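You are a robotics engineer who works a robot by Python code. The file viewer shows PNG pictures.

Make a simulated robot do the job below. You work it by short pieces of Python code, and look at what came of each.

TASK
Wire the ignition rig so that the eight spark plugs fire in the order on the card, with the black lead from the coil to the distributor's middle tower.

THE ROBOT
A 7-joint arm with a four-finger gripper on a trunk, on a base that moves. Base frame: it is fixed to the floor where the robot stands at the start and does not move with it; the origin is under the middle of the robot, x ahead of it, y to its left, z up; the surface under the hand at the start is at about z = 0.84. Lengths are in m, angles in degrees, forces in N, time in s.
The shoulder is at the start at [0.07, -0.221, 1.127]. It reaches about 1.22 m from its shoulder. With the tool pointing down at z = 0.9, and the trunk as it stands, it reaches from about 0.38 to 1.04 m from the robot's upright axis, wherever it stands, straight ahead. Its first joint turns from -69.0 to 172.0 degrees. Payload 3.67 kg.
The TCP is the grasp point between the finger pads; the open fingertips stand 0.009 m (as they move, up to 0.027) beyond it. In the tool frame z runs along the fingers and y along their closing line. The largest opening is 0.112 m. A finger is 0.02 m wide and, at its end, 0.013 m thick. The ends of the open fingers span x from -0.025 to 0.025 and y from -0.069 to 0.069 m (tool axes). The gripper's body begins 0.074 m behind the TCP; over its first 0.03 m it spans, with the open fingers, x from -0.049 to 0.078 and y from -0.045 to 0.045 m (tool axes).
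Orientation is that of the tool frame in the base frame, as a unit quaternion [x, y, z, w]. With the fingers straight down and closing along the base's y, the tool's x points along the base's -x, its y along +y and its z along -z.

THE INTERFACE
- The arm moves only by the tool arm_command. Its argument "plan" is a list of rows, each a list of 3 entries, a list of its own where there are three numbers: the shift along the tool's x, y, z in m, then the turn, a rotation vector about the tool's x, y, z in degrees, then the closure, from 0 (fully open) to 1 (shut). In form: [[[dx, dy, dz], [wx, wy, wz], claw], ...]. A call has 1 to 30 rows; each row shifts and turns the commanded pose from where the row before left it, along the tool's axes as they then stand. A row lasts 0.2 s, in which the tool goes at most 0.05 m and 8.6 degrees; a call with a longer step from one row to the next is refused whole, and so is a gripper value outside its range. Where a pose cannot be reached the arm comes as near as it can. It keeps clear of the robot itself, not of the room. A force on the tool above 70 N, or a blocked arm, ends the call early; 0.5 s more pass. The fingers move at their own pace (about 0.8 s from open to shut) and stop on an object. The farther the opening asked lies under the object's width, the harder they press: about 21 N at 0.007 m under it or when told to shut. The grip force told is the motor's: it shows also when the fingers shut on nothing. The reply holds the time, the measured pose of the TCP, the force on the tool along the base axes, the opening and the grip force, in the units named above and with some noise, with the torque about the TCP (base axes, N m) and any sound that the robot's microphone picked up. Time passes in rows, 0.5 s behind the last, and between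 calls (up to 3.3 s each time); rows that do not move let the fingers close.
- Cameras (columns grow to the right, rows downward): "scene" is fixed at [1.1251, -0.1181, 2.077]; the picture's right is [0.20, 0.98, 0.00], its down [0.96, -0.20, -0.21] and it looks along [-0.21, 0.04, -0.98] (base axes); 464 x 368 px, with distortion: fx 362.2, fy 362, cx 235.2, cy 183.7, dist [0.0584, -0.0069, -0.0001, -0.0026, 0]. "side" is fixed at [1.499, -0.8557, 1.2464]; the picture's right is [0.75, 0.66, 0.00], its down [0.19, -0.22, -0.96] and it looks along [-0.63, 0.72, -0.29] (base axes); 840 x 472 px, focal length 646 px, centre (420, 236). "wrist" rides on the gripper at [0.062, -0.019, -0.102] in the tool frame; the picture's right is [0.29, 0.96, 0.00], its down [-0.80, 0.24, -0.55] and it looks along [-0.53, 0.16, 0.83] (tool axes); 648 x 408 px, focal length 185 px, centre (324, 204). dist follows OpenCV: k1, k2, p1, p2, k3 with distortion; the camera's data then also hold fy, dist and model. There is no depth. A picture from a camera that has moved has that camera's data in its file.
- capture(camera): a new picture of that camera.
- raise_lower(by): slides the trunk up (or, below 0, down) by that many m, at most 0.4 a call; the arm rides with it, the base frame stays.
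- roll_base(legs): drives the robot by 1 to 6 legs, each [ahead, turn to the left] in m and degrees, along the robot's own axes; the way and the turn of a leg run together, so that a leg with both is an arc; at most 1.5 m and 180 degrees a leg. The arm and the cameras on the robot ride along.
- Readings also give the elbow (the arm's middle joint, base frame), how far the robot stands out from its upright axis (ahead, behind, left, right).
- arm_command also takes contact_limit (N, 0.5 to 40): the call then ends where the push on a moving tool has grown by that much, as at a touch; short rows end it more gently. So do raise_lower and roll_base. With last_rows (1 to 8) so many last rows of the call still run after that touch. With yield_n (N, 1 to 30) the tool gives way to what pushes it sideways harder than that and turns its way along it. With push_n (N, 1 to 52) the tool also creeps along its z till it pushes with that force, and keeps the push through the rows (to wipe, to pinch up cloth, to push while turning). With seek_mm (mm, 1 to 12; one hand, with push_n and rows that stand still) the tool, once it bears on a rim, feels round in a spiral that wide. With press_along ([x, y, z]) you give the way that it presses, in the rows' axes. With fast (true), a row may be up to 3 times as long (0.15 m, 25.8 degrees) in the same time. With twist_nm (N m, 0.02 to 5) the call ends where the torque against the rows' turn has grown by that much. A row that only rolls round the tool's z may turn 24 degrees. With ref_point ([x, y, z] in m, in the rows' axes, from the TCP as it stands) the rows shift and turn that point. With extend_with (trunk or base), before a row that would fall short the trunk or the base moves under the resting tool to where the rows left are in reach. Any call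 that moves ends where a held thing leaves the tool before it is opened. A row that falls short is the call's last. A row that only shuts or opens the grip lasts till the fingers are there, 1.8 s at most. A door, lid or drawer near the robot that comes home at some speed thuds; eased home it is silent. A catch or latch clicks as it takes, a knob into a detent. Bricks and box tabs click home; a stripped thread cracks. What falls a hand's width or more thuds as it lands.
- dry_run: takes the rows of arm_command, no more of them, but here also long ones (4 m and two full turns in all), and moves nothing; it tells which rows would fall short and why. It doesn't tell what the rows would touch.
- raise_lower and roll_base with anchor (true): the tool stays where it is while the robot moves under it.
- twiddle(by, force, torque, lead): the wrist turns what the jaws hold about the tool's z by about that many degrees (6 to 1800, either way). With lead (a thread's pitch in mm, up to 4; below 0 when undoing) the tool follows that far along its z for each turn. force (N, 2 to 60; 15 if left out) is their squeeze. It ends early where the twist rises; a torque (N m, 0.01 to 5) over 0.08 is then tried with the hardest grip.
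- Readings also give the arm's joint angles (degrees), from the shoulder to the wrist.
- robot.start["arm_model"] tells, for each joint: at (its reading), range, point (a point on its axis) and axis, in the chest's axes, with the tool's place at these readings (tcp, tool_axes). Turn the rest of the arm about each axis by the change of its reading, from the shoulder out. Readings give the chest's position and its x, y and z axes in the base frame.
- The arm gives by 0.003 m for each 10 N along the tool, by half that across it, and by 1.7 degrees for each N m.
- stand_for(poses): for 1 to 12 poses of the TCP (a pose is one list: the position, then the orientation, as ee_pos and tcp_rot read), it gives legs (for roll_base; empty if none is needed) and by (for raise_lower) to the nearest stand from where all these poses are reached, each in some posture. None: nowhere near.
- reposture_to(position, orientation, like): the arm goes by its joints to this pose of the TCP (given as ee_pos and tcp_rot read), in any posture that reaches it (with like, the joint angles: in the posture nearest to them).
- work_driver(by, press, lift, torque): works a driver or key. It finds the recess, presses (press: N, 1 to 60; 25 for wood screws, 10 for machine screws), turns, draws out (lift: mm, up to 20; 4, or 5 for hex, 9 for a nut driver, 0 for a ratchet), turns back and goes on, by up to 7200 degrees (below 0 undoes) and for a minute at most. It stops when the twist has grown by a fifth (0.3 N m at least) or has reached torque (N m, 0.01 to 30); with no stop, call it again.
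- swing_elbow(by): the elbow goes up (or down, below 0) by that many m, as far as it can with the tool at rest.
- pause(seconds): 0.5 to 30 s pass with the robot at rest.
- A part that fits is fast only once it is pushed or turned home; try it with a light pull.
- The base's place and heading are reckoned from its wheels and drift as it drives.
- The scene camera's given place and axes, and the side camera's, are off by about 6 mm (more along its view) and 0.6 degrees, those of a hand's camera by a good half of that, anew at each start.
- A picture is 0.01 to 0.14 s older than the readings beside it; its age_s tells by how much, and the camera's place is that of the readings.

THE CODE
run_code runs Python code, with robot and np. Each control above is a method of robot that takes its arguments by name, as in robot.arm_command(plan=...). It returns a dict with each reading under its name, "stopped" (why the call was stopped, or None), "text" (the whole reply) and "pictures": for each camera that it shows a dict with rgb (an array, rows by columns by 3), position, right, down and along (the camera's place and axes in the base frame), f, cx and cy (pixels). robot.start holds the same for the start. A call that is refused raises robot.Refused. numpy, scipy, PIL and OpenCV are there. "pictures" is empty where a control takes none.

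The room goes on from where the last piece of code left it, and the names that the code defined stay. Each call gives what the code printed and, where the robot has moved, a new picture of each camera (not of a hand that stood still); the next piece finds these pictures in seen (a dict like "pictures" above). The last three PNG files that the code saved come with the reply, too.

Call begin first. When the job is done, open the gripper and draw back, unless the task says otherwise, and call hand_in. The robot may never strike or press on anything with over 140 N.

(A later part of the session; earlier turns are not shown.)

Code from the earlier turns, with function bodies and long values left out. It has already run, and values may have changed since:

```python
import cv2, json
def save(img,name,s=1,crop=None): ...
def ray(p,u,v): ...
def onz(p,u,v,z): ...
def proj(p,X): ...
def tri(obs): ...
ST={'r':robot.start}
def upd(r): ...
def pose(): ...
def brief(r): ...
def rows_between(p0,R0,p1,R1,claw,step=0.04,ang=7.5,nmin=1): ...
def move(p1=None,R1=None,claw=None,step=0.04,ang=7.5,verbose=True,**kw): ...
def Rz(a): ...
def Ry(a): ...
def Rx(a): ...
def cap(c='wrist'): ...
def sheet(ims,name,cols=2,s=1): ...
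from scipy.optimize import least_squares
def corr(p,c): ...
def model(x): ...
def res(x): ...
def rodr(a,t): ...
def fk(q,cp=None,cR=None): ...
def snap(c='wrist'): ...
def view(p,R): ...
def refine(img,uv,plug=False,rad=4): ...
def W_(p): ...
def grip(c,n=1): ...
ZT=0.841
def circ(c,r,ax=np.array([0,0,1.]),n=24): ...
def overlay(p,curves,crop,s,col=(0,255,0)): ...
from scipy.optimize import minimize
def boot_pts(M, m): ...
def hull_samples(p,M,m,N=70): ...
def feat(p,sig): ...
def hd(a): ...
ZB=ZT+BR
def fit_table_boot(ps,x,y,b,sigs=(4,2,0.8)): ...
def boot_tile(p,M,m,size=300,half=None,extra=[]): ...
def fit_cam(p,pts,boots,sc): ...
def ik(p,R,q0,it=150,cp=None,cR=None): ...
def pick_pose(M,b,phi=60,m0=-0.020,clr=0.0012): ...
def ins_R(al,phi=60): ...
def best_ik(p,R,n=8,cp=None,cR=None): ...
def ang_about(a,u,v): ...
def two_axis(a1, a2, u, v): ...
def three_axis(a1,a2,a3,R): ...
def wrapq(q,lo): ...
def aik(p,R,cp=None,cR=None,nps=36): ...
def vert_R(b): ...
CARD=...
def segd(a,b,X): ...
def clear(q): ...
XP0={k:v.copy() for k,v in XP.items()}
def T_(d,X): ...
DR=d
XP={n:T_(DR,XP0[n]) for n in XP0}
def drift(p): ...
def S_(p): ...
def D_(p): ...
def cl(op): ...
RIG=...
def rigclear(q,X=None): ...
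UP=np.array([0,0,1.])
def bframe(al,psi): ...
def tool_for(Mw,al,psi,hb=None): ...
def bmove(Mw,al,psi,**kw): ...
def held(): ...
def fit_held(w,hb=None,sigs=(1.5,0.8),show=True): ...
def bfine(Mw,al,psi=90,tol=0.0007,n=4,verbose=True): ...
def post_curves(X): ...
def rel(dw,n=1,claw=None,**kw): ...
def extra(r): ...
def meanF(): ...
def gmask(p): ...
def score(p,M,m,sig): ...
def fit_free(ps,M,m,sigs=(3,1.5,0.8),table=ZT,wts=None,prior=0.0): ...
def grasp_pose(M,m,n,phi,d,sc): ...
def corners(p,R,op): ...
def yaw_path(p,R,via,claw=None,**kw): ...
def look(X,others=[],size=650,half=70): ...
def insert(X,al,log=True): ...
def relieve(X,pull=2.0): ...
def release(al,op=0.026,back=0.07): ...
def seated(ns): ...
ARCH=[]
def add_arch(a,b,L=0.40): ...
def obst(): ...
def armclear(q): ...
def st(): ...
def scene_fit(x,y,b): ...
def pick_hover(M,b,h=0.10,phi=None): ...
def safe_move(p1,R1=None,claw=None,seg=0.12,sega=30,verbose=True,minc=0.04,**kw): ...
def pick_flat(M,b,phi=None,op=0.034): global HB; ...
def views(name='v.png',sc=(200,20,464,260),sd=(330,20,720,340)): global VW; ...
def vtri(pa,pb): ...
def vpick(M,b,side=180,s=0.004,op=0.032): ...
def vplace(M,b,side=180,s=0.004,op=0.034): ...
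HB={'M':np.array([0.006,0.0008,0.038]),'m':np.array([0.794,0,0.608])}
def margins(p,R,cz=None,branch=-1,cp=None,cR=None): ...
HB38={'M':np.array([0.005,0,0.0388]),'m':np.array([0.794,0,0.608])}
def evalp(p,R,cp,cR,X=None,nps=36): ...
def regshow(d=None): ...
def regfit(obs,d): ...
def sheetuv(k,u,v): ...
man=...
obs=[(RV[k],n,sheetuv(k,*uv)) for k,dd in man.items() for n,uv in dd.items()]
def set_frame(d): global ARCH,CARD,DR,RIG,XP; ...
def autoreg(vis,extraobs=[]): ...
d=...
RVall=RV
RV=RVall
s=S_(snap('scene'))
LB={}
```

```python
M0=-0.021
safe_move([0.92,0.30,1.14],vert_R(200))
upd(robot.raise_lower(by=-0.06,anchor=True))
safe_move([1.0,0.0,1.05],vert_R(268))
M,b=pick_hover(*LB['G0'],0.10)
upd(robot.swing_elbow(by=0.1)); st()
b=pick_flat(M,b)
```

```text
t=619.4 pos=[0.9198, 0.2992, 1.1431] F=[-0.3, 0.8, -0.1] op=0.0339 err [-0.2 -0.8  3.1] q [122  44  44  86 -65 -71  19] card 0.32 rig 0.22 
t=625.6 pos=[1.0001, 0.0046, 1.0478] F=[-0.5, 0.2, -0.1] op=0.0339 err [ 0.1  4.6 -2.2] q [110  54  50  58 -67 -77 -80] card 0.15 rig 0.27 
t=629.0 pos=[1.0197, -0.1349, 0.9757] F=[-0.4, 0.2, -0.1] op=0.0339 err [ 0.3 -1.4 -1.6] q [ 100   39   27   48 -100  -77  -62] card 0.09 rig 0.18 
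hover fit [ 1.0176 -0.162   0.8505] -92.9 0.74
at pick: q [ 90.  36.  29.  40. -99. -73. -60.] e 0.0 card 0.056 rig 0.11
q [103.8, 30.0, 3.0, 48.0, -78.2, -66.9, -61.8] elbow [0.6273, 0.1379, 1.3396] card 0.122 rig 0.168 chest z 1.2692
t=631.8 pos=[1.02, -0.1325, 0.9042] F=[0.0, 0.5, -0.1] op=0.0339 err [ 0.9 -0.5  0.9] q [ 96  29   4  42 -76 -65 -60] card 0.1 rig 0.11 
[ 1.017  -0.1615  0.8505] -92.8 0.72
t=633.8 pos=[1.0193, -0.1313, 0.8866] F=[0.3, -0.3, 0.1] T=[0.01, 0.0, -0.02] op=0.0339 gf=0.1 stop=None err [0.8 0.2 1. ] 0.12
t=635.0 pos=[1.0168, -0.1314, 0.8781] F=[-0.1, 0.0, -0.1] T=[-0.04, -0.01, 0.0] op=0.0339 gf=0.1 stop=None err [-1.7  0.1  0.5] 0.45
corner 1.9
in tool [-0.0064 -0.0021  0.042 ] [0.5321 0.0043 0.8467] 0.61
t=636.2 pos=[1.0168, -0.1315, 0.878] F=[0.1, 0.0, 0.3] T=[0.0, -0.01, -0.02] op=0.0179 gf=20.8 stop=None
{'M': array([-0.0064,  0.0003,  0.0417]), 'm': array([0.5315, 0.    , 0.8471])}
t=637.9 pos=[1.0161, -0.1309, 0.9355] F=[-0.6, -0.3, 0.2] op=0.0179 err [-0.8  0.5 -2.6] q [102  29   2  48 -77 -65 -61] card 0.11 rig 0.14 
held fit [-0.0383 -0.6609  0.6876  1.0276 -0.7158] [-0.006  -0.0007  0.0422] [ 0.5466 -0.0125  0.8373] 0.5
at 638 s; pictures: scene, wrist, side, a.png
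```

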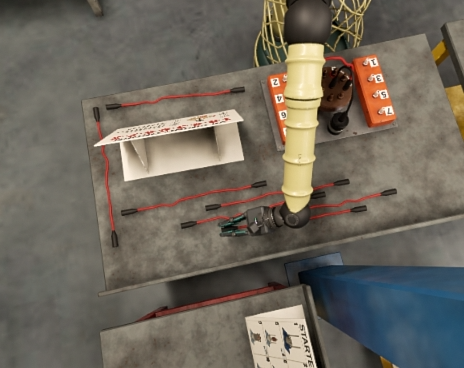

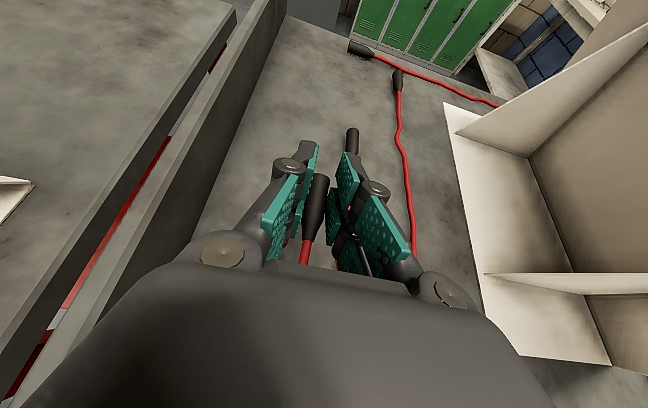

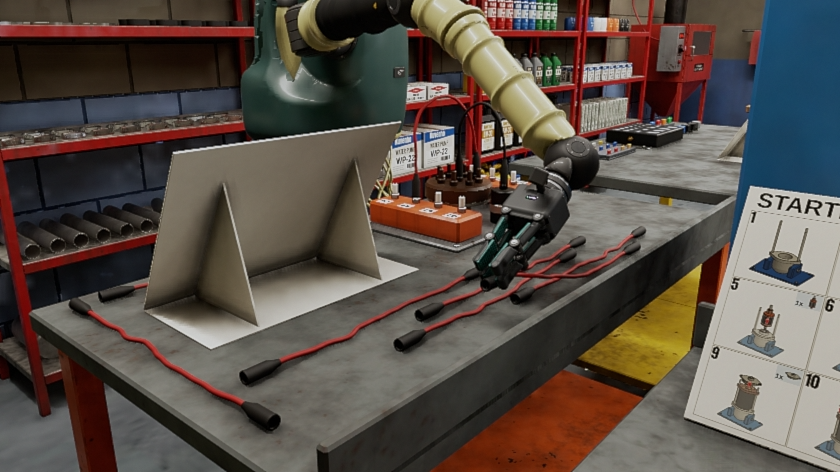

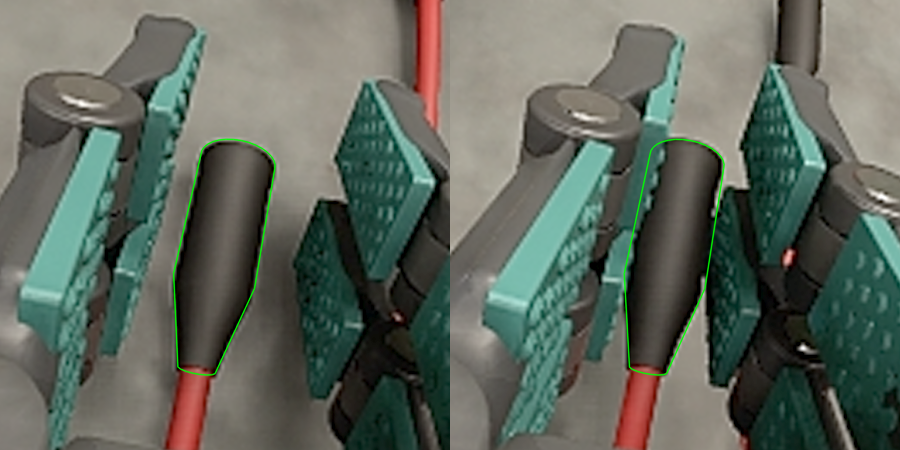

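```python
HB['M'][1]=0
bmove([1.015,-0.11,1.02],-92,10,step=0.02)
bmove([1.01,0.02,1.18],-92,20,step=0.02)
views(sc=(180,80,464,280),sd=(400,0,760,340))
```

```text
t=641.0 pos=[1.0128, -0.0835, 1.0524] F=[-0.8, 0.2, -0.8] op=0.0179 err [-3.1 -0.2 -0.3] q [117  31   4  58 -74 -67 -66] card 0.19 rig 0.24 
t=644.5 pos=[1.0087, 0.0418, 1.2183] F=[0.6, -0.9, -0.8] op=0.0179 err [-2.   1.2  1.4] q [130  28  10  63 -66 -78 -70] card 0.29 rig 0.32
at 646 s; pictures: scene, wrist, side, v.png
```

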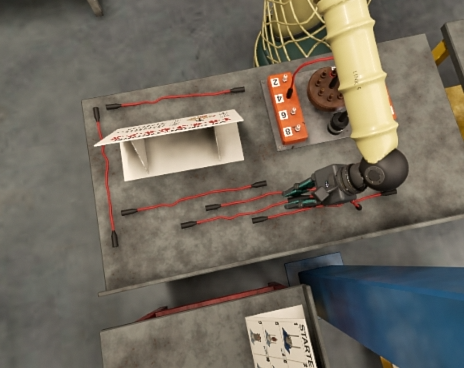

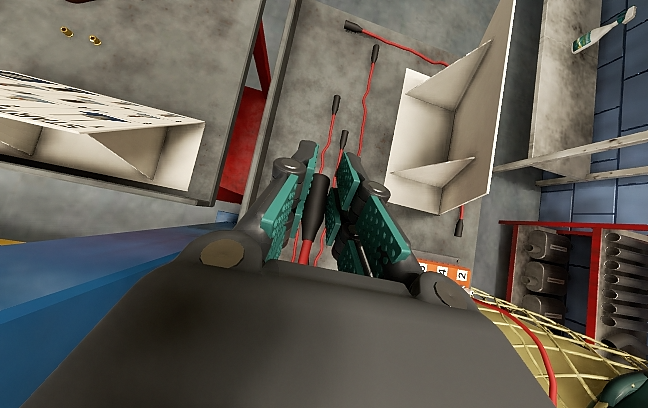

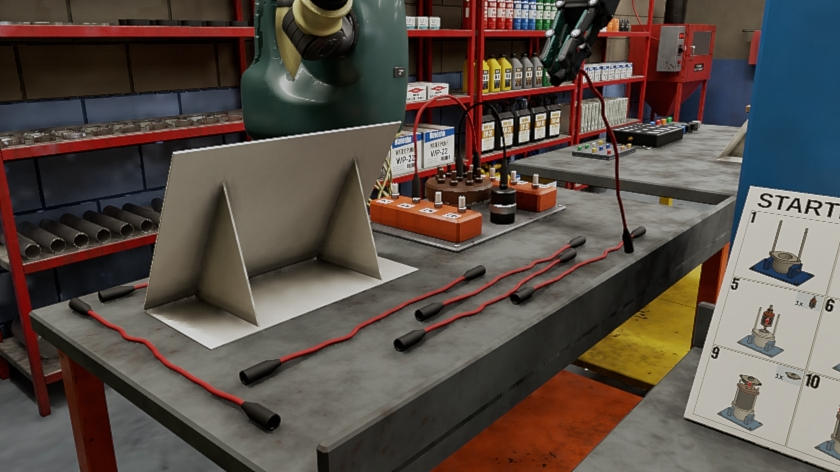

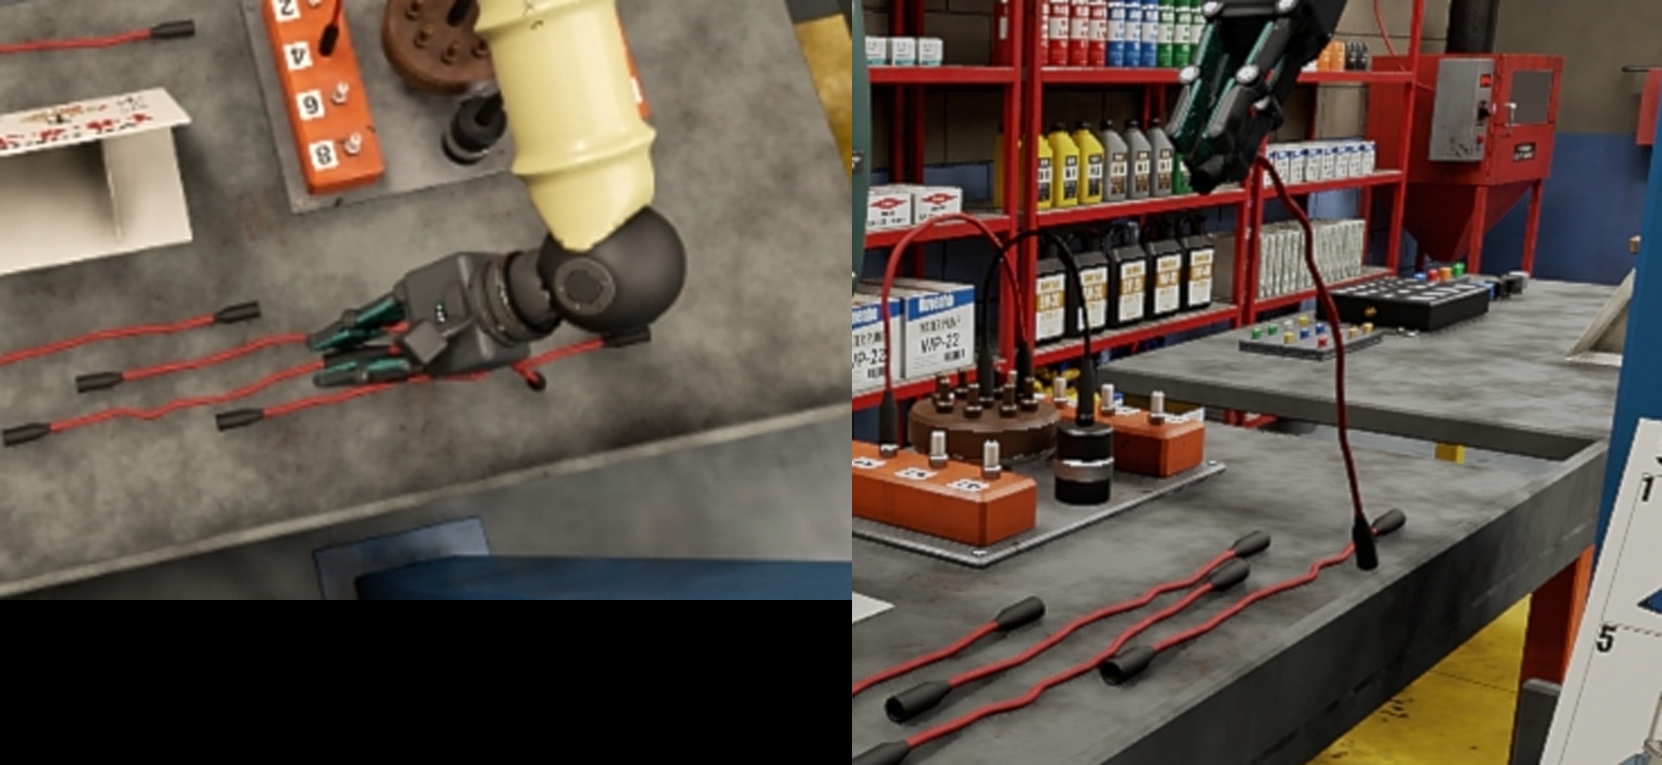

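```python
cR=np.array(ST['r']['chest axes']).T
for n,als in dict(T3=(45,55,62),T5=(-65,-55),T4=(-55,-45),T1=(115,125),T6=(-125,),P3=(110,130),P5=(110,130),P7=(100,120)).items():
    for al in als:
        print(n,al,[margins(*tool_for(XP[n]-[0,0,0.02],al,90,HB38),cz) for cz in (1.2,1.37)])
```

```text
T3 45 [(np.float64(13.1), [130, -8, -4, 101, -18, -76, 159], np.float64(1.5)), (np.float64(10.8), [94, 35, 52, 94, -70, -104, -161], np.float64(1.38))]
T3 55 [(np.float64(12.3), [131, -11, -2, 104, -24, -72, 156], np.float64(1.51)), (np.float64(10.5), [114, -11, -4, 97, -24, -63, 161], np.float64(1.55))]
T3 62 [(np.float64(13.1), [132, -8, 2, 106, -32, -71, 159], np.float64(1.52)), (np.float64(9.9), [115, -13, -3, 99, -29, -60, 161], np.float64(1.55))]
T5 -65 [(np.float64(33.7), [130, 80, 34, 110, -33, -69, -97], np.float64(1.25)), (np.float64(40.9), [120, 62, 15, 103, -12, -53, -128], np.float64(1.46))]
T5 -55 [(np.float64(37.1), [128, 74, 34, 107, -31, -75, -105], np.float64(1.28)), (np.float64(44.2), [112, 63, 27, 100, -22, -62, -126], np.float64(1.43))]
T4 -55 [(np.float64(39.7), [126, 68, 33, 104, -26, -72, -108], np.float64(1.3)), (np.float64(46.8), [109, 60, 31, 97, -21, -62, -124], np.float64(1.43))]
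T4 -45 [(np.float64(38.9), [129, 59, 25, 101, -20, -76, -120], np.float64(1.35)), (np.float64(44.5), [106, 58, 35, 94, -24, -69, -128], np.float64(1.42))]
T1 115 [(np.float64(1.2), [144, -21, 13, 135, -75, -45, 171], np.float64(1.57)), (np.float64(2.5), [119, -16, 11, 127, -91, -55, -169], np.float64(1.58))]
T1 125 [(np.float64(4.1), [113, 34, 51, 139, -108, -111, 168], np.float64(1.35)), (np.float64(7.0), [119, -16, 11, 130, -103, -57, -165], np.float64(1.58))]
T6 -125 [(np.float64(4.1), [2, 120, 142, 140, 66, -8, -162], np.float64(1.44)), (np.float64(12.9), [133, 51, -19, 131, 101, -38, 158], np.float64(1.56))]
P3 110 [(np.float64(3.5), [138, -20, 22, 123, -63, -58, 167], np.float64(1.54)), None]
P3 130 [(np.float64(3.7), [107, 22, 56, 132, -107, -111, 168], np.float64(1.33)), (np.float64(2.3), [88, 22, 53, 123, -124, -112, 170], np.float64(1.33))]
P5 110 [(np.float64(8.5), [134, -14, 20, 116, -67, -63, 164], np.float64(1.52)), None]
P5 130 [(np.float64(10.3), [112, 22, 51, 126, -108, -104, 162], np.float64(1.36)), (np.float64(7.2), [92, 21, 50, 117, -123, -105, 165], np.float64(1.37))]
P7 100 [(np.float64(13.1), [128, -9, 19, 104, -62, -71, 159], np.float64(1.49)), (np.float64(6.7), [112, -15, 12, 96, -64, -64, 165], np.float64(1.53))]
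P7 120 [(np.float64(12.1), [114, 19, 47, 114, -101, -99, 160], np.float64(1.38)), (np.float64(9.5), [93, 20, 51, 106, -116, -103, 162], np.float64(1.37))]
at 646 s; pictures: none, as the robot has not moved
```

```python
bmove([0.98,0.10,1.23],-95,50,step=0.02,ang=5)
bmove([0.90,0.22,1.23],-135,68,step=0.02,ang=4)
bmove([0.80,0.42,1.22],-175,70,step=0.02,ang=4)
bmove([0.726,0.526,1.17],155,70,step=0.015,ang=4)
upd(robot.pause(seconds=4))
w=W_(snap()); w['maskg']=1; fit_held(w); sheet([boot_tile(w,*held(),400)],'a.png',1)
views()
```

```text
t=647.9 pos=[0.9806, 0.1007, 1.2729] F=[0.0, 0.2, -0.5] op=0.0179 err [0.7 1.3 0.7] q [136  37  21  63 -49 -82 -74] card 0.32 rig 0.35 
t=651.6 pos=[0.8919, 0.2096, 1.2713] F=[0.3, 1.3, -0.8] op=0.0185 err [ 1.5 -0.8  1.3] q [152  40  15  88 -40 -64 -24] card 0.3 rig 0.3 
t=655.7 pos=[0.7862, 0.4182, 1.2629] F=[-0.1, -1.1, -1.0] op=0.0185 err [ 1.1 -0.5  3.4] q [159  16  12 108 -30 -45  30] card 0.44 rig 0.25 
t=658.8 pos=[0.7115, 0.53, 1.21] F=[0.2, -0.6, -1.1] op=0.0185 err [-0.9 -2.3  0.5] q [160  -4  13 114 -16 -38  62] card 0.54 rig 0.27 
held fit [-3.7112  0.2389 -2.3502 -1.8443 -0.3798] [-0.0108  0.0001  0.0398] [ 0.504  -0.0066  0.8637] 0.45
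at 664 s; pictures: scene, wrist, side, a.png, v.png
```

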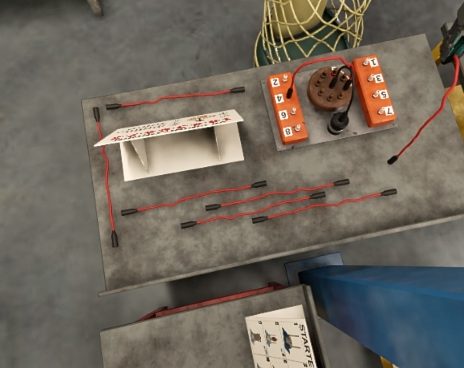

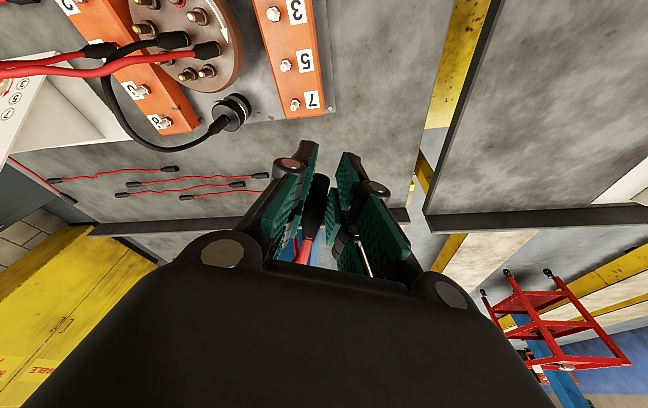

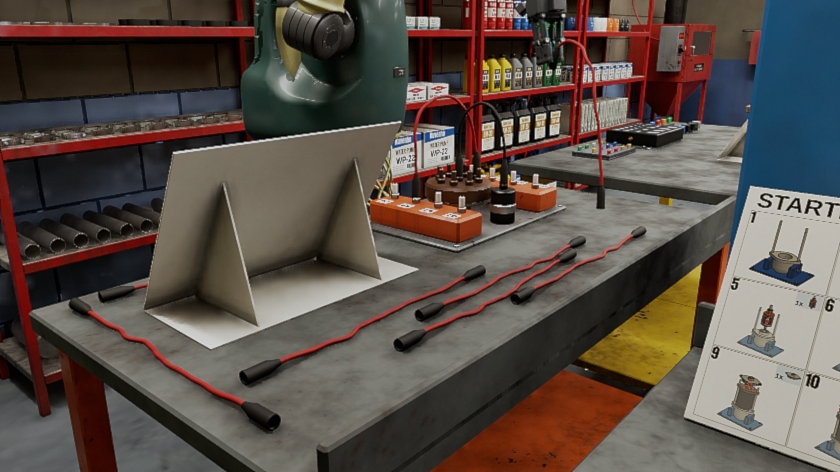

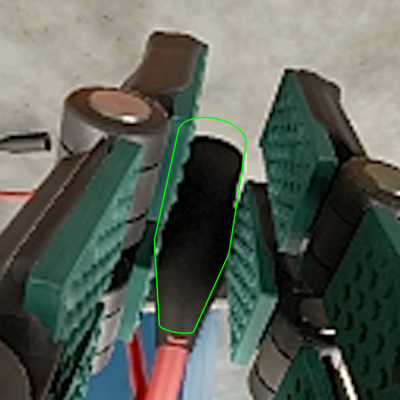

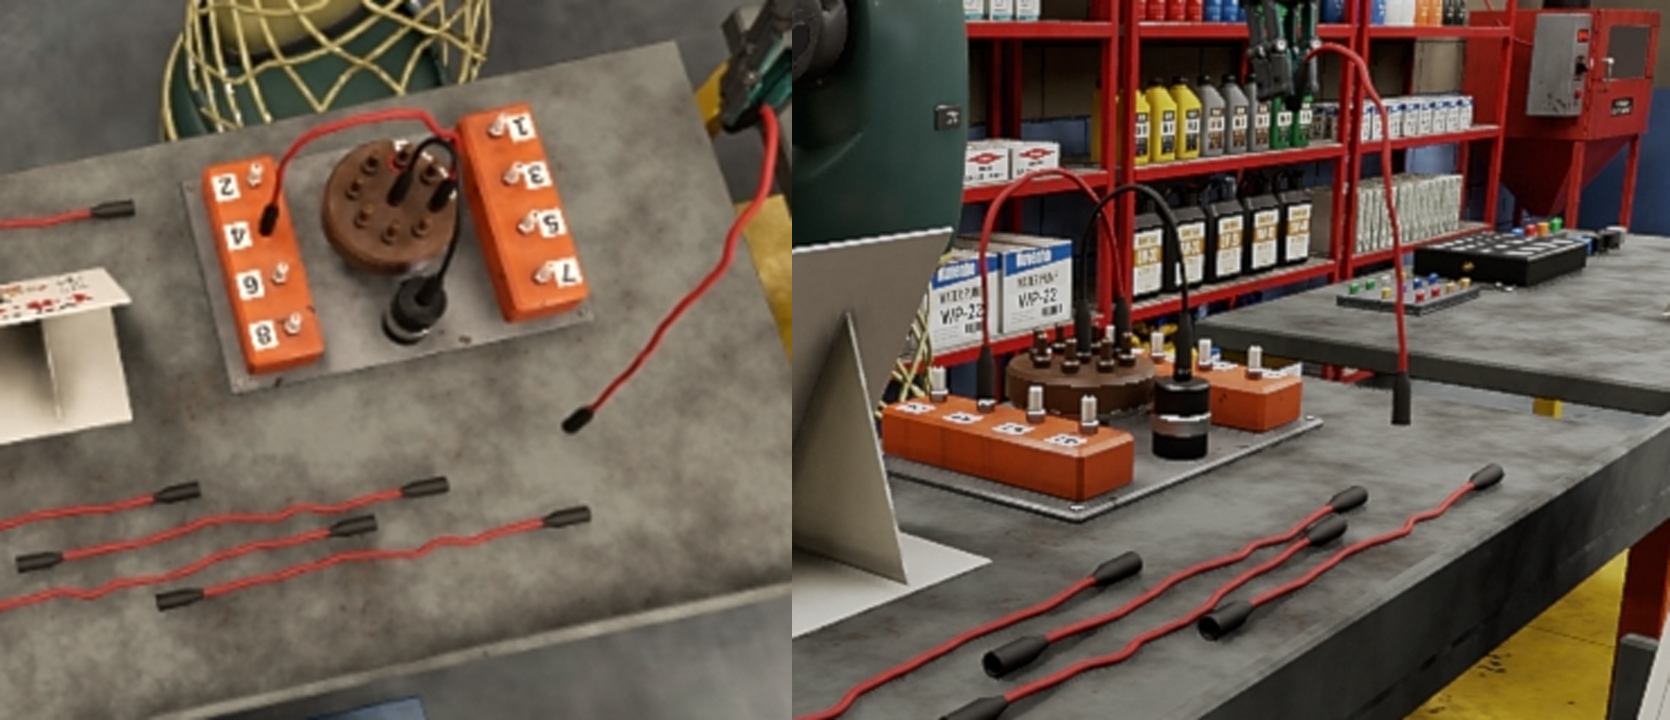

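```python
HB={'M':np.array([-0.0102,0.0001,0.039]),'m':np.array([0.51,0,0.86])}
fb,e=vtri((568,428),(1401,424)); h0=held()[0]; print(fb,e,h0)
dz=fb[2]-ZT
bmove(h0+[0,0,-dz+0.004],155,70,step=0.008)
bmove(h0+[-0.005,-0.03,-dz-0.012],155,70,step=0.006)
bmove(h0+[-0.012,-0.055,-dz-0.05],155,70,step=0.008)
views()
```

```text
[0.9114 0.4429 0.8839] [0.0004, 0.0004] [0.7277 0.5236 1.1739]
t=666.4 pos=[0.7151, 0.5312, 1.172] F=[-0.5, -0.2, 1.1] op=0.0185 err [3.1 0.4 0.5] q [157  -5  13 115 -16 -36  62] card 0.52 rig 0.25 
t=668.1 pos=[0.7063, 0.5015, 1.1531] F=[-0.3, 0.2, -1.0] op=0.0185 err [-0.7  0.7 -2.4] q [156  -3  11 118 -17 -32  60] card 0.49 rig 0.21 
t=669.8 pos=[0.6994, 0.4774, 1.1201] F=[-0.6, -0.5, -0.4] op=0.0185 err [-0.6  1.6  2.6] q [154  -3   8 120 -18 -27  60] card 0.46 rig 0.17
at 671 s; pictures: scene, wrist, side, v.png
```

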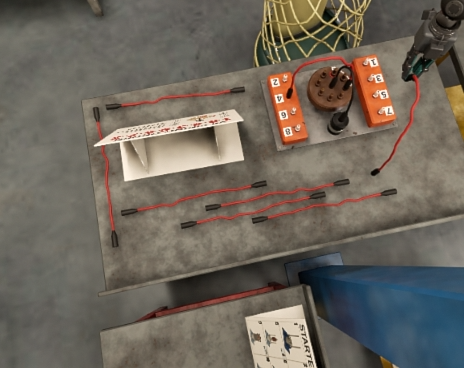

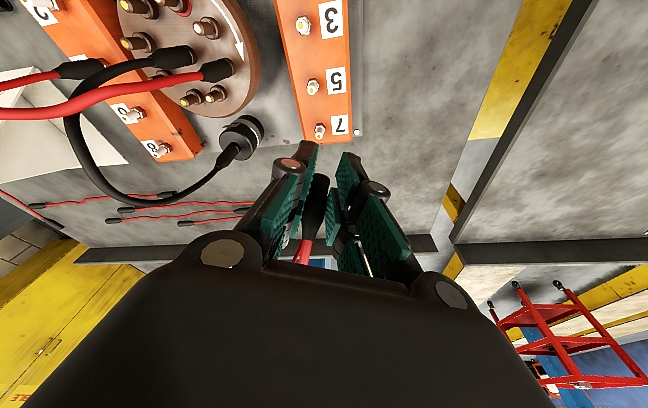

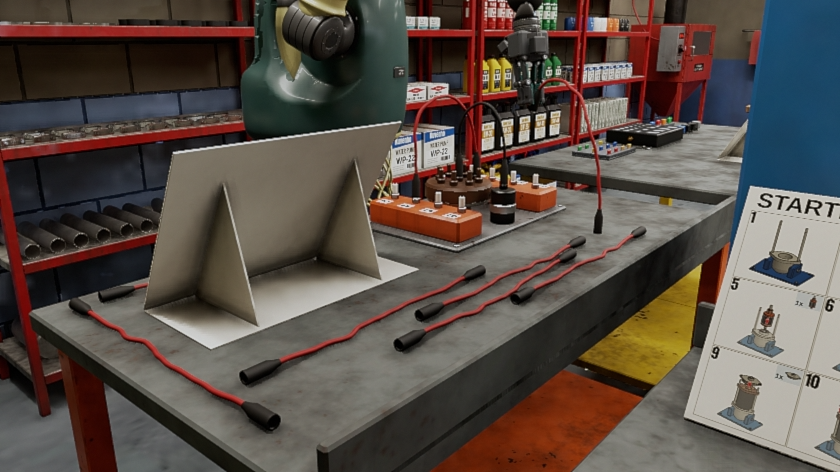

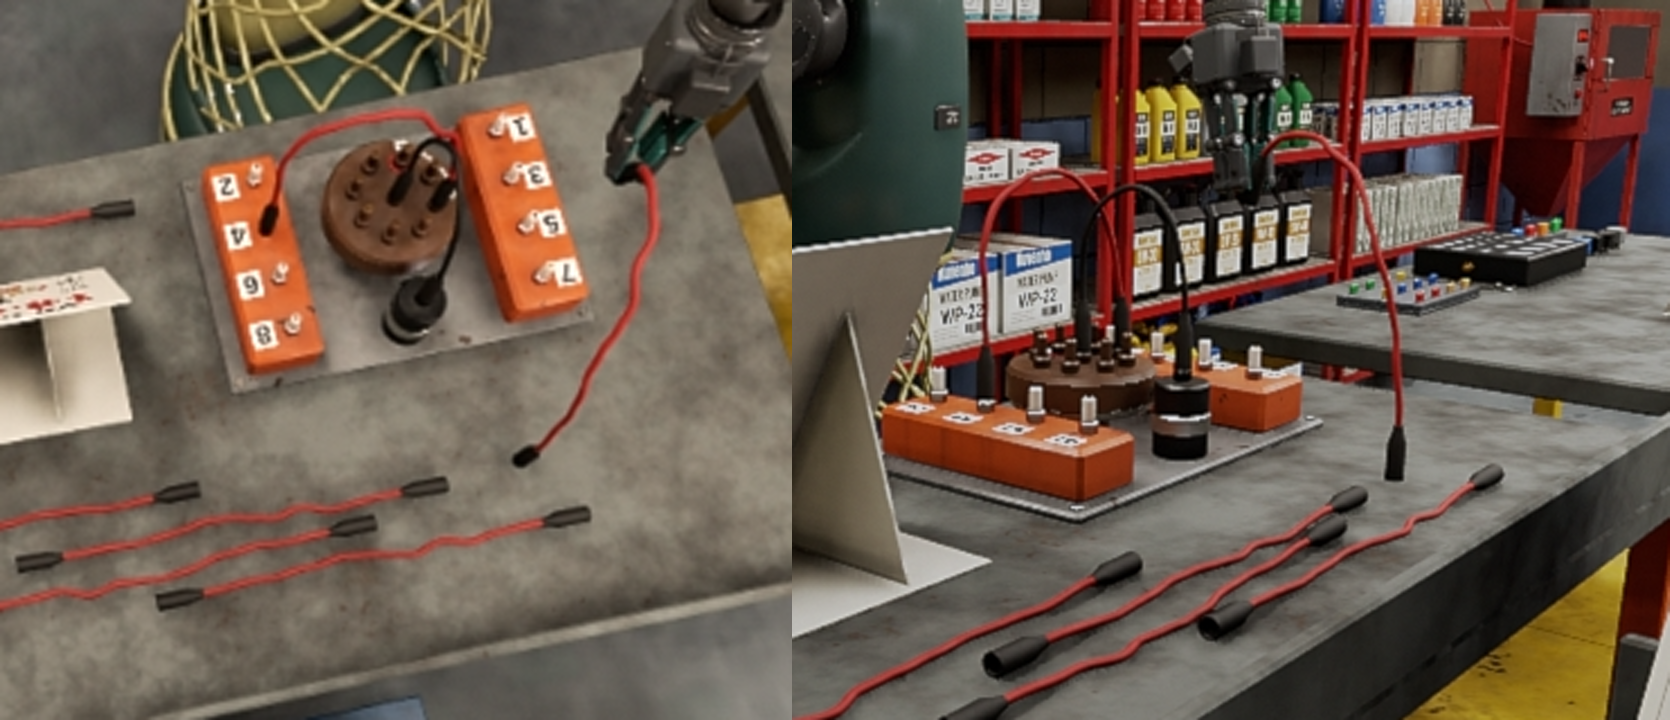

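```python
def elastica(psi,zpin=None,lg=0.15,pb=0.2,L=0.405,N=16):
    """planar rod from the held pin (0.05 up the boot); returns the free pin relative to held mouth. lg=(EI/w)^(1/3), pb=boot weight in m of cable"""
    h=L/N; th0=np.radians(psi); p0=0.05*np.array([np.cos(th0),np.sin(th0)])
    def pts(t): return p0+np.vstack([[0,0],np.cumsum(h*np.stack([np.cos(t),np.sin(t)],1),0)])
    def E(t):
        d=np.diff(np.concatenate([[th0],t])); P=pts(t); e=0.5*lg**3*(d@d)/h+h*(P[1:,1]+P[:-1,1]).sum()/2
        return 1e3*(e+(pb*P[-1,1] if zpin is None else 300*(P[-1,1]-zpin)**2))
    o=minimize(E,np.linspace(th0-0.4,-1.2,N),method='BFGS'); return pts(o.x)
def r_(x):
    a=elastica(70,None,*x)[-1]; b=elastica(90,0.8505-0.912,*x)[-1]
    return [a[0]-0.202,a[1]+0.24,(b[0]-0.303)*0.7]
o=least_squares(r_,[0.15,0.2],diff_step=1e-2); EP=o.x; print(EP,o.fun)
for z,psi in [(1.12,70),(1.08,70),(1.05,76),(1.02,82),(0.99,86),(0.96,90),(0.935,90),(0.912,90)]:
    print(z,psi,elastica(psi,0.891-z,*EP)[-1],elastica(psi,0.8505-z,*EP)[-1])
def far_fit(M,m,table=ZT):
    sd=D_(snap('side')); sc=S_(snap('scene')); M,m=fit_free([sd,sc],M,m,(2,0.8),table=table); return M,m,sd,sc
fb,e=vtri((521,460),(1393,478)); Mf,mf,sd,sc=far_fit([fb[0],fb[1],ZT+0.001],-UP); print(np.linalg.norm((Mf-held()[0])[:2]),np.linalg.norm((Mf-XP['P3'])[:2]),held()[0])
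```

```text
[0.1817 0.4434] [-0.0052  0.0069  0.0035]
1.12 70 [ 0.2031 -0.2283] [ 0.1507 -0.268 ]
1.08 70 [ 0.2529 -0.1887] [ 0.2024 -0.2288]
1.05 76 [ 0.2686 -0.1587] [ 0.2239 -0.199 ]
1.02 82 [ 0.2805 -0.1288] [ 0.2415 -0.1691]
0.99 86 [ 0.2938 -0.0988] [ 0.2605 -0.1392]
0.96 90 [ 0.3035 -0.0689] [ 0.2755 -0.1093]
0.935 90 [ 0.3174 -0.0439] [ 0.2936 -0.0843]
0.912 90 [ 0.328  -0.0209] [ 0.3079 -0.0614]
free fit [0.9282 0.3991 0.8426] [-0.0596  0.1667 -0.9842] az 109.7 psi 79.8 [np.float64(0.79), np.float64(0.81)]
0.22448347464525661 0.31824561921085215 [0.7153 0.4701 1.0832]
at 672 s; pictures: scene, wrist, side
```

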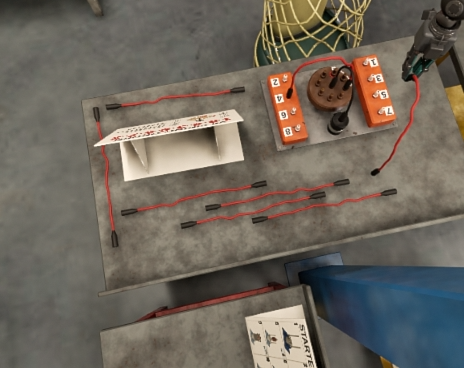

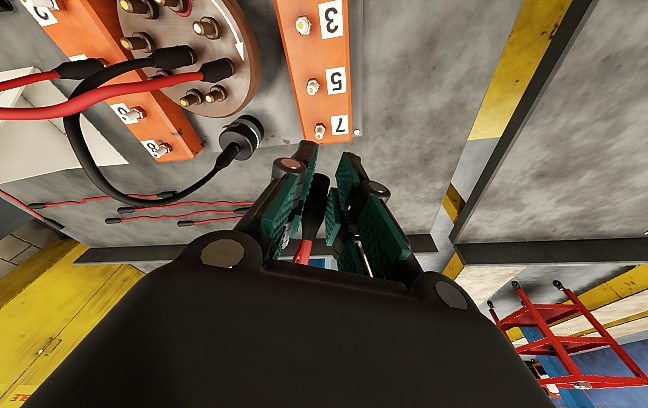

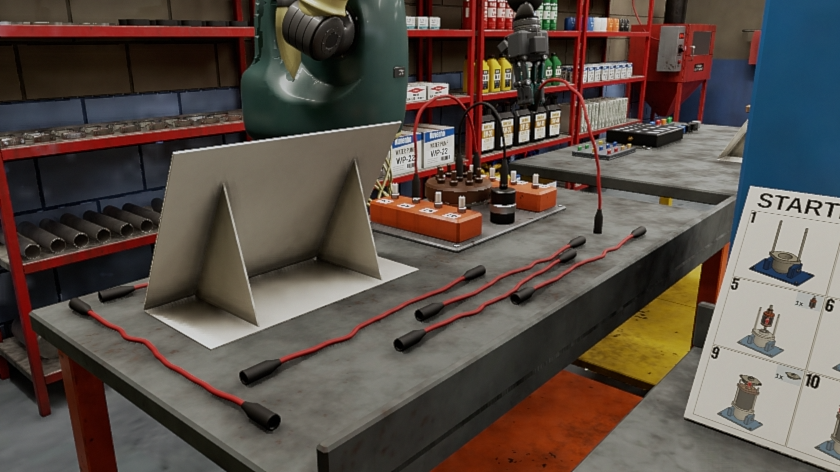

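```python
u=(XP['P3']-Mf)*[1,1,0]; u/=np.linalg.norm(u)
for z,psi,dd,al in [(1.05,76,0.252,150),(1.02,82,0.269,145),(0.99,86,0.286,140),(0.965,90,0.305,136)]:
    p=Mf+u*dd; bmove([p[0],p[1],z],al,psi,step=0.008,ang=2)
bmove(XP['P3']+[0,0,0.016],136,90,step=0.006)
bfine(XP['P3']+[0,0,0.009],136,tol=0.001,n=2)
w=look(XP['P3'],['P1','P5']); fit_held(w); views()
```

```text
t=673.8 pos=[0.6607, 0.4511, 1.0852] F=[0.3, -0.4, 0.0] op=0.0185 err [-1.3 -2.7  0.8] q [155 -12   5 129 -17 -16  68] card 0.44 rig 0.13 
t=677.0 pos=[0.6423, 0.4607, 1.0498] F=[-0.2, -0.4, -0.8] op=0.0185 err [-1.1  0.4 -2.3] q [151  -4  14 131 -73 -23 128] card 0.46 rig 0.13 
t=678.2 pos=[0.6274, 0.4662, 1.0224] F=[0.4, -0.1, 0.2] op=0.0185 err [ 1.2 -0.2  2.1] q [149 -12  13 133 -81 -22 148] card 0.47 rig 0.13 
t=679.6 pos=[0.606, 0.4739, 0.9918] F=[-0.3, 0.8, -0.5] op=0.0185 err [-1.3  1.4 -1.5] q [144 -11  18 133 -89 -32 163] card 0.49 rig 0.13 
t=680.7 pos=[0.5949, 0.4765, 0.9789] F=[0.0, 0.1, -0.7] op=0.0185 err [0.6 1.6 0.3] q [141  -9  20 134 -93 -36 166] card 0.49 rig 0.12 
fine 1 [-0.8 -0.6 -0. ] [ 0.0015 -0.0006 -0.9998]
held fit [ 0.6681 -0.9831  1.4424 -1.9881 -0.3855] [-0.0103 -0.0011  0.0409] [ 0.4799 -0.0067  0.8773] 0.49
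at 685 s; pictures: scene, wrist, side, a.png, v.png
```

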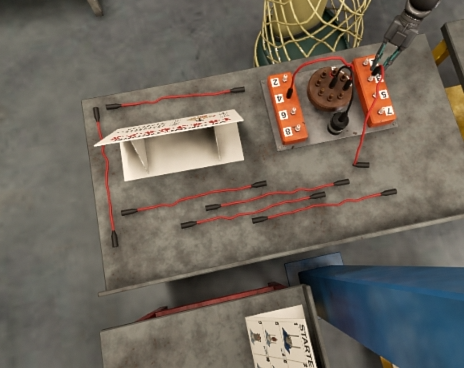

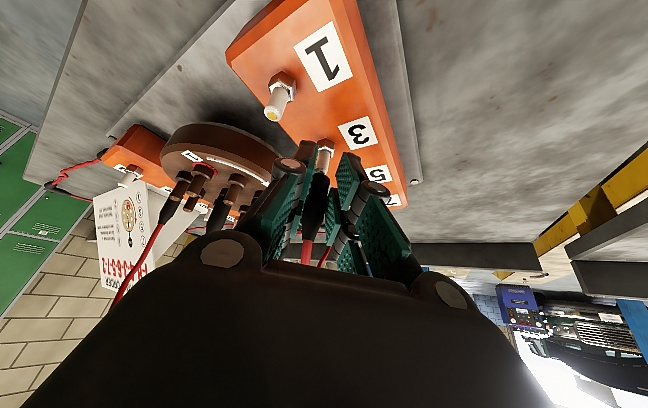

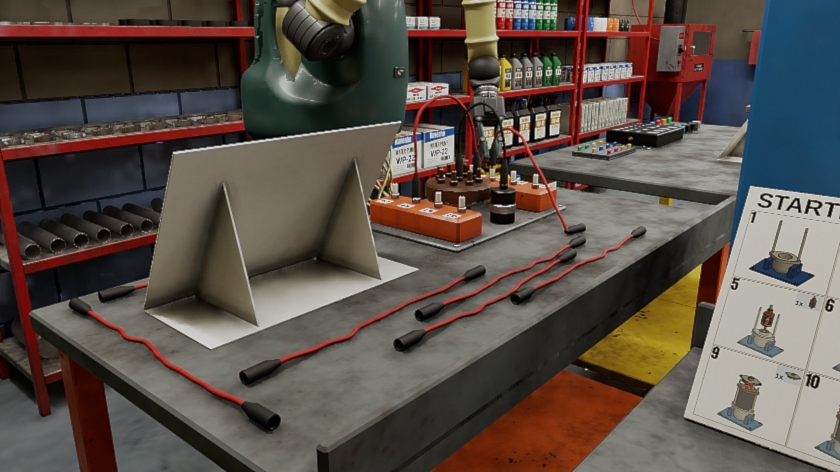

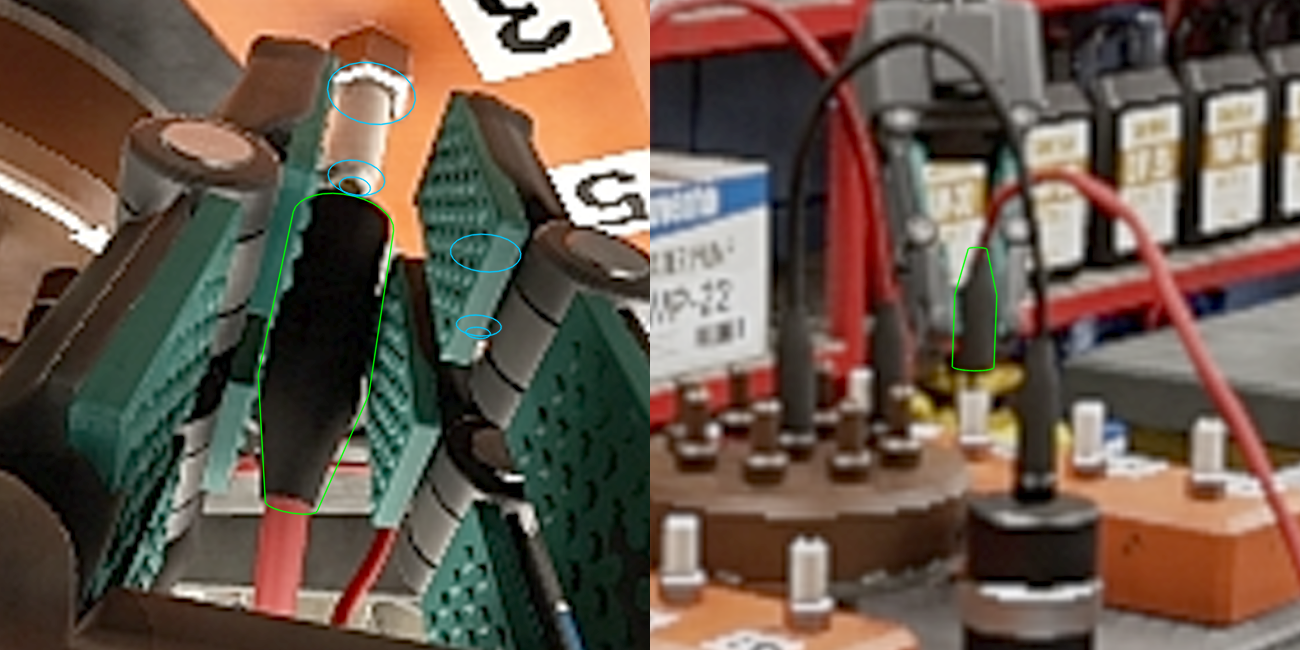

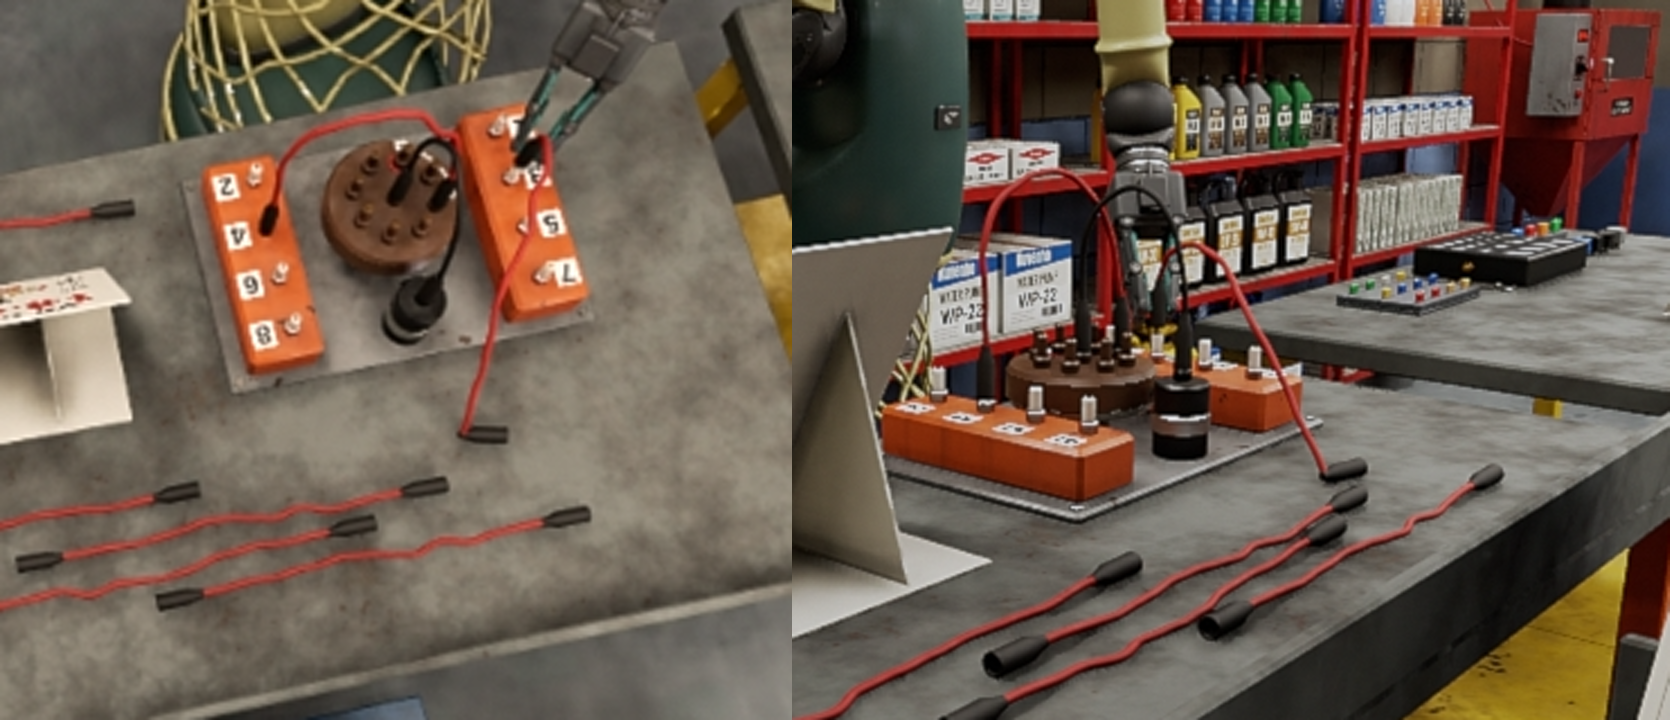

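```python
def insert(X,al,log=True):
    snapped=False; heard=[]; X=np.array(X,float)
    F0=meanF(); lat=np.zeros(3); L=[]
    for i in range(34):
        dep=X[2]-held()[0][2]
        if dep<0:
            e=X-held()[0]; lat=np.array([e[0],e[1],0])*0.5
        st_=0.003 if dep<0.016 else 0.002
        if L and dep<0.008 and L[-1][2]>5: st_=0.001
        r=rel(lat+[0,0,-st_],1,contact_limit=14)
        heard+=[e for e in extra(r) if 'heard' in e]
        r2=upd(robot.pause(seconds=0.5)); heard+=[e for e in extra(r2) if 'heard' in e]; F=np.array(r2.get('mean force',r2['ft_force']))-F0; L.append(F)
        if log: print(np.round((held()[0]-X)*1000,1),np.round(F,1),r2['opening'],*[e[:60] for e in extra(r)])
        dep=X[2]-held()[0][2]; snapped=any('snap' in h for h in heard)
        Fl=np.array([F[0],F[1],0]); lat=Fl*0.0002 if np.linalg.norm(Fl)>1.5 else np.zeros(3)
        lat*=min(1,0.001/max(np.linalg.norm(lat),1e-9))
        if snapped and F[2]>14: break
        if dep<0.012 and F[2]>11: print('blocked early'); break
        if F[2]>26: print('high force'); break
        if dep>0.028: print('too deep'); break
    print('snapped',snapped,heard); return snapped
def relieve(X,pull=1.0):
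    hs=[]
    for i in range(10):
        F=meanF()
        if F[2]<-pull: break
        r=rel([0,0,max(0.0008,F[2]*0.0002)],1); hs+=extra(r)
    dep=X[2]-held()[0][2]; print('pull',np.round(F,1),'depth',round(dep*1000,1),hs)
    rel([0,0,-0.0008]); return dep
HB={'M':np.array([-0.0099,-0.0005,0.0402]),'m':np.array([0.50,0,0.866])}
X=XP['P3']
ok=insert(X,136)
if ok:
    relieve(X); release(136,back=0.045); seated(['P3'])
else: look(X)
```

```text
[-0.9 -0.5  4.3] [ 0.1  0.2 -0.2] 0.0185
[-0.7 -1.3  1.4] [0.6 0.1 0. ] 0.0185
[ 0.8  0.5 -0.6] [0.2 0.  0.1] 0.0185
[ 1.6 -1.3 -1.7] [-0.6 -0.8  3. ] 0.0185
[-0.4 -1.4 -5.9] [-1.2 -2.6  5. ] 0.0185
[ 0.8 -1.7 -7.4] [-1.1 -2.3  1.8] 0.0185
[ 0.6 -1.7 -8.8] [-0.1 -0.8  4.3] 0.0185
[ -1.   -1.1 -13.4] [-0.9 -0.4  3.2] 0.0185
[  0.1  -2.1 -16.2] [0.2 0.1 7. ] 0.0185
[  0.4  -2.2 -16.9] [ 0.5 -0.2  9.5] 0.0185
[  0.4  -1.9 -17.5] [ 0.1 -0.7 12.8] 0.0185
[ -0.4  -1.7 -19. ] [ 0.  -0.8 10.3] 0.0185
[  0.8  -1.6 -21. ] [-0.1 -0.6 10.5] 0.0185 heard: snap
[ -0.6  -1.7 -23.4] [ 0.4 -3.5 14.6] 0.0185
snapped True ['heard: snap']
pull [-1.   0.  -2.8] depth 23.5 []
t=704.9 pos=[0.5934, 0.4743, 0.9404] F=[-0.6, 0.4, 1.0] T=[0.0, 0.04, 0.01] op=0.0257 gf=0.0 stop=None
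t=708.5 pos=[0.5572, 0.5089, 0.9892] F=[0.3, -0.2, -0.4] T=[-0.01, -0.01, -0.01] op=0.0257 gf=0.1 stop=None err [-2.1  0.4  1.1] 0.0
at 710 s; pictures: scene, wrist, side, s.png
```

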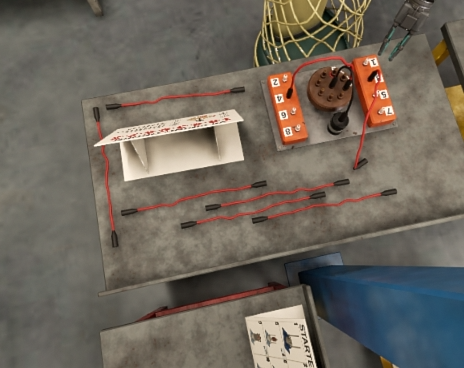

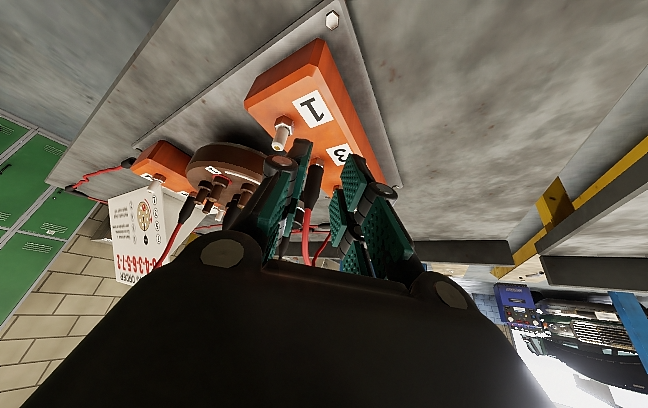

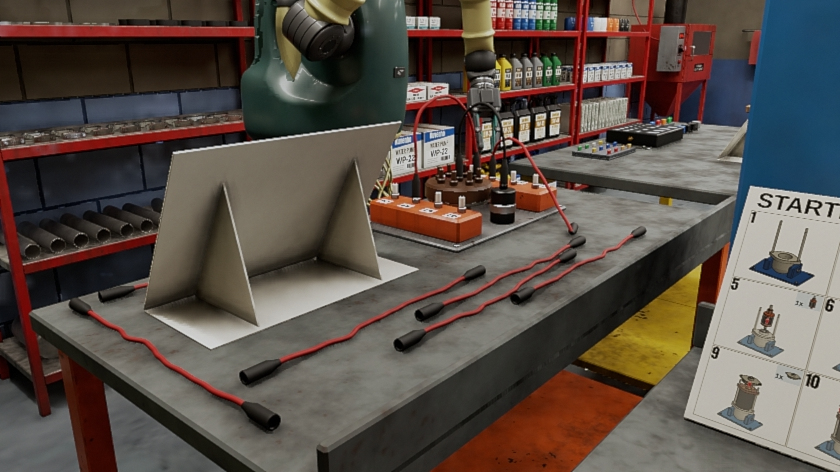

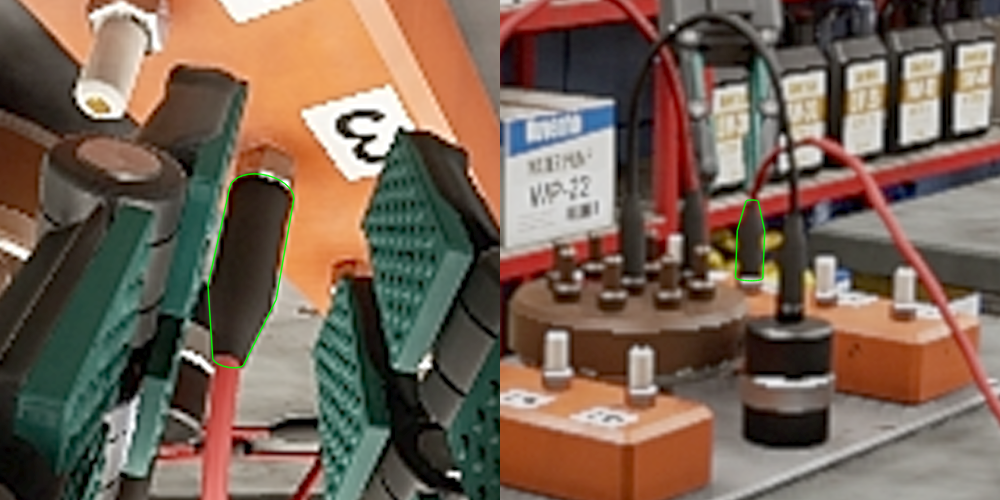

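```python
def scene_boot(mouth,neck):
    s=S_(snap('scene')); A_=onz(s,*mouth,ZB); N_=onz(s,*neck,ZB); b=np.degrees(np.arctan2(*(A_-N_)[1::-1]))
    M,b,sc=fit_table_boot([s],A_[0],A_[1],b,(1.5,0.8)); print('scene',M,round(b,1),round(sc,2)); return M,b
M,b=scene_boot((367.5,161),(355.5,168.5))
safe_move([0.57,0.54,1.14],vert_R(160))
safe_move([0.88,0.48,1.12],vert_R(230))
safe_move([M[0],M[1],0.96],vert_R(b+180),claw=cl(0.032))
w=W_(snap()); M,b,sc=fit_table_boot([w],M[0],M[1],b); print(M,b,sc, np.linalg.norm((M-hd(b)*0.05-XP['P3'])[:2]))
sheet([boot_tile(w,M,hd(b),450)],'a.png',1)
```

```text
scene [0.8799 0.3823 0.8505] 115.0 0.48
t=712.4 pos=[0.5718, 0.5391, 1.1393] F=[-0.4, -0.1, -1.1] op=0.0257 err [ 1.8 -0.9 -0.7] q [144  27  42 129 -56 -53 100] card 0.52 rig 0.23 
t=716.6 pos=[0.8802, 0.479, 1.1193] F=[0.8, -0.4, 0.5] op=0.0257 err [ 0.2 -1.  -0.7] q [121  33  51  89 -63 -72   4] card 0.36 rig 0.23 
t=720.0 pos=[0.8786, 0.3829, 0.9604] F=[1.5, -0.2, 0.3] op=0.0313 err [-1.3  0.6  0.4] q [109  42  52  92 -76 -65 -63] card 0.22 rig 0.11 
[0.8799 0.3803 0.8505] 112.65610846138279 0.5543722005597741 0.30884264631323904
at 720 s; pictures: scene, wrist, side, a.png
```

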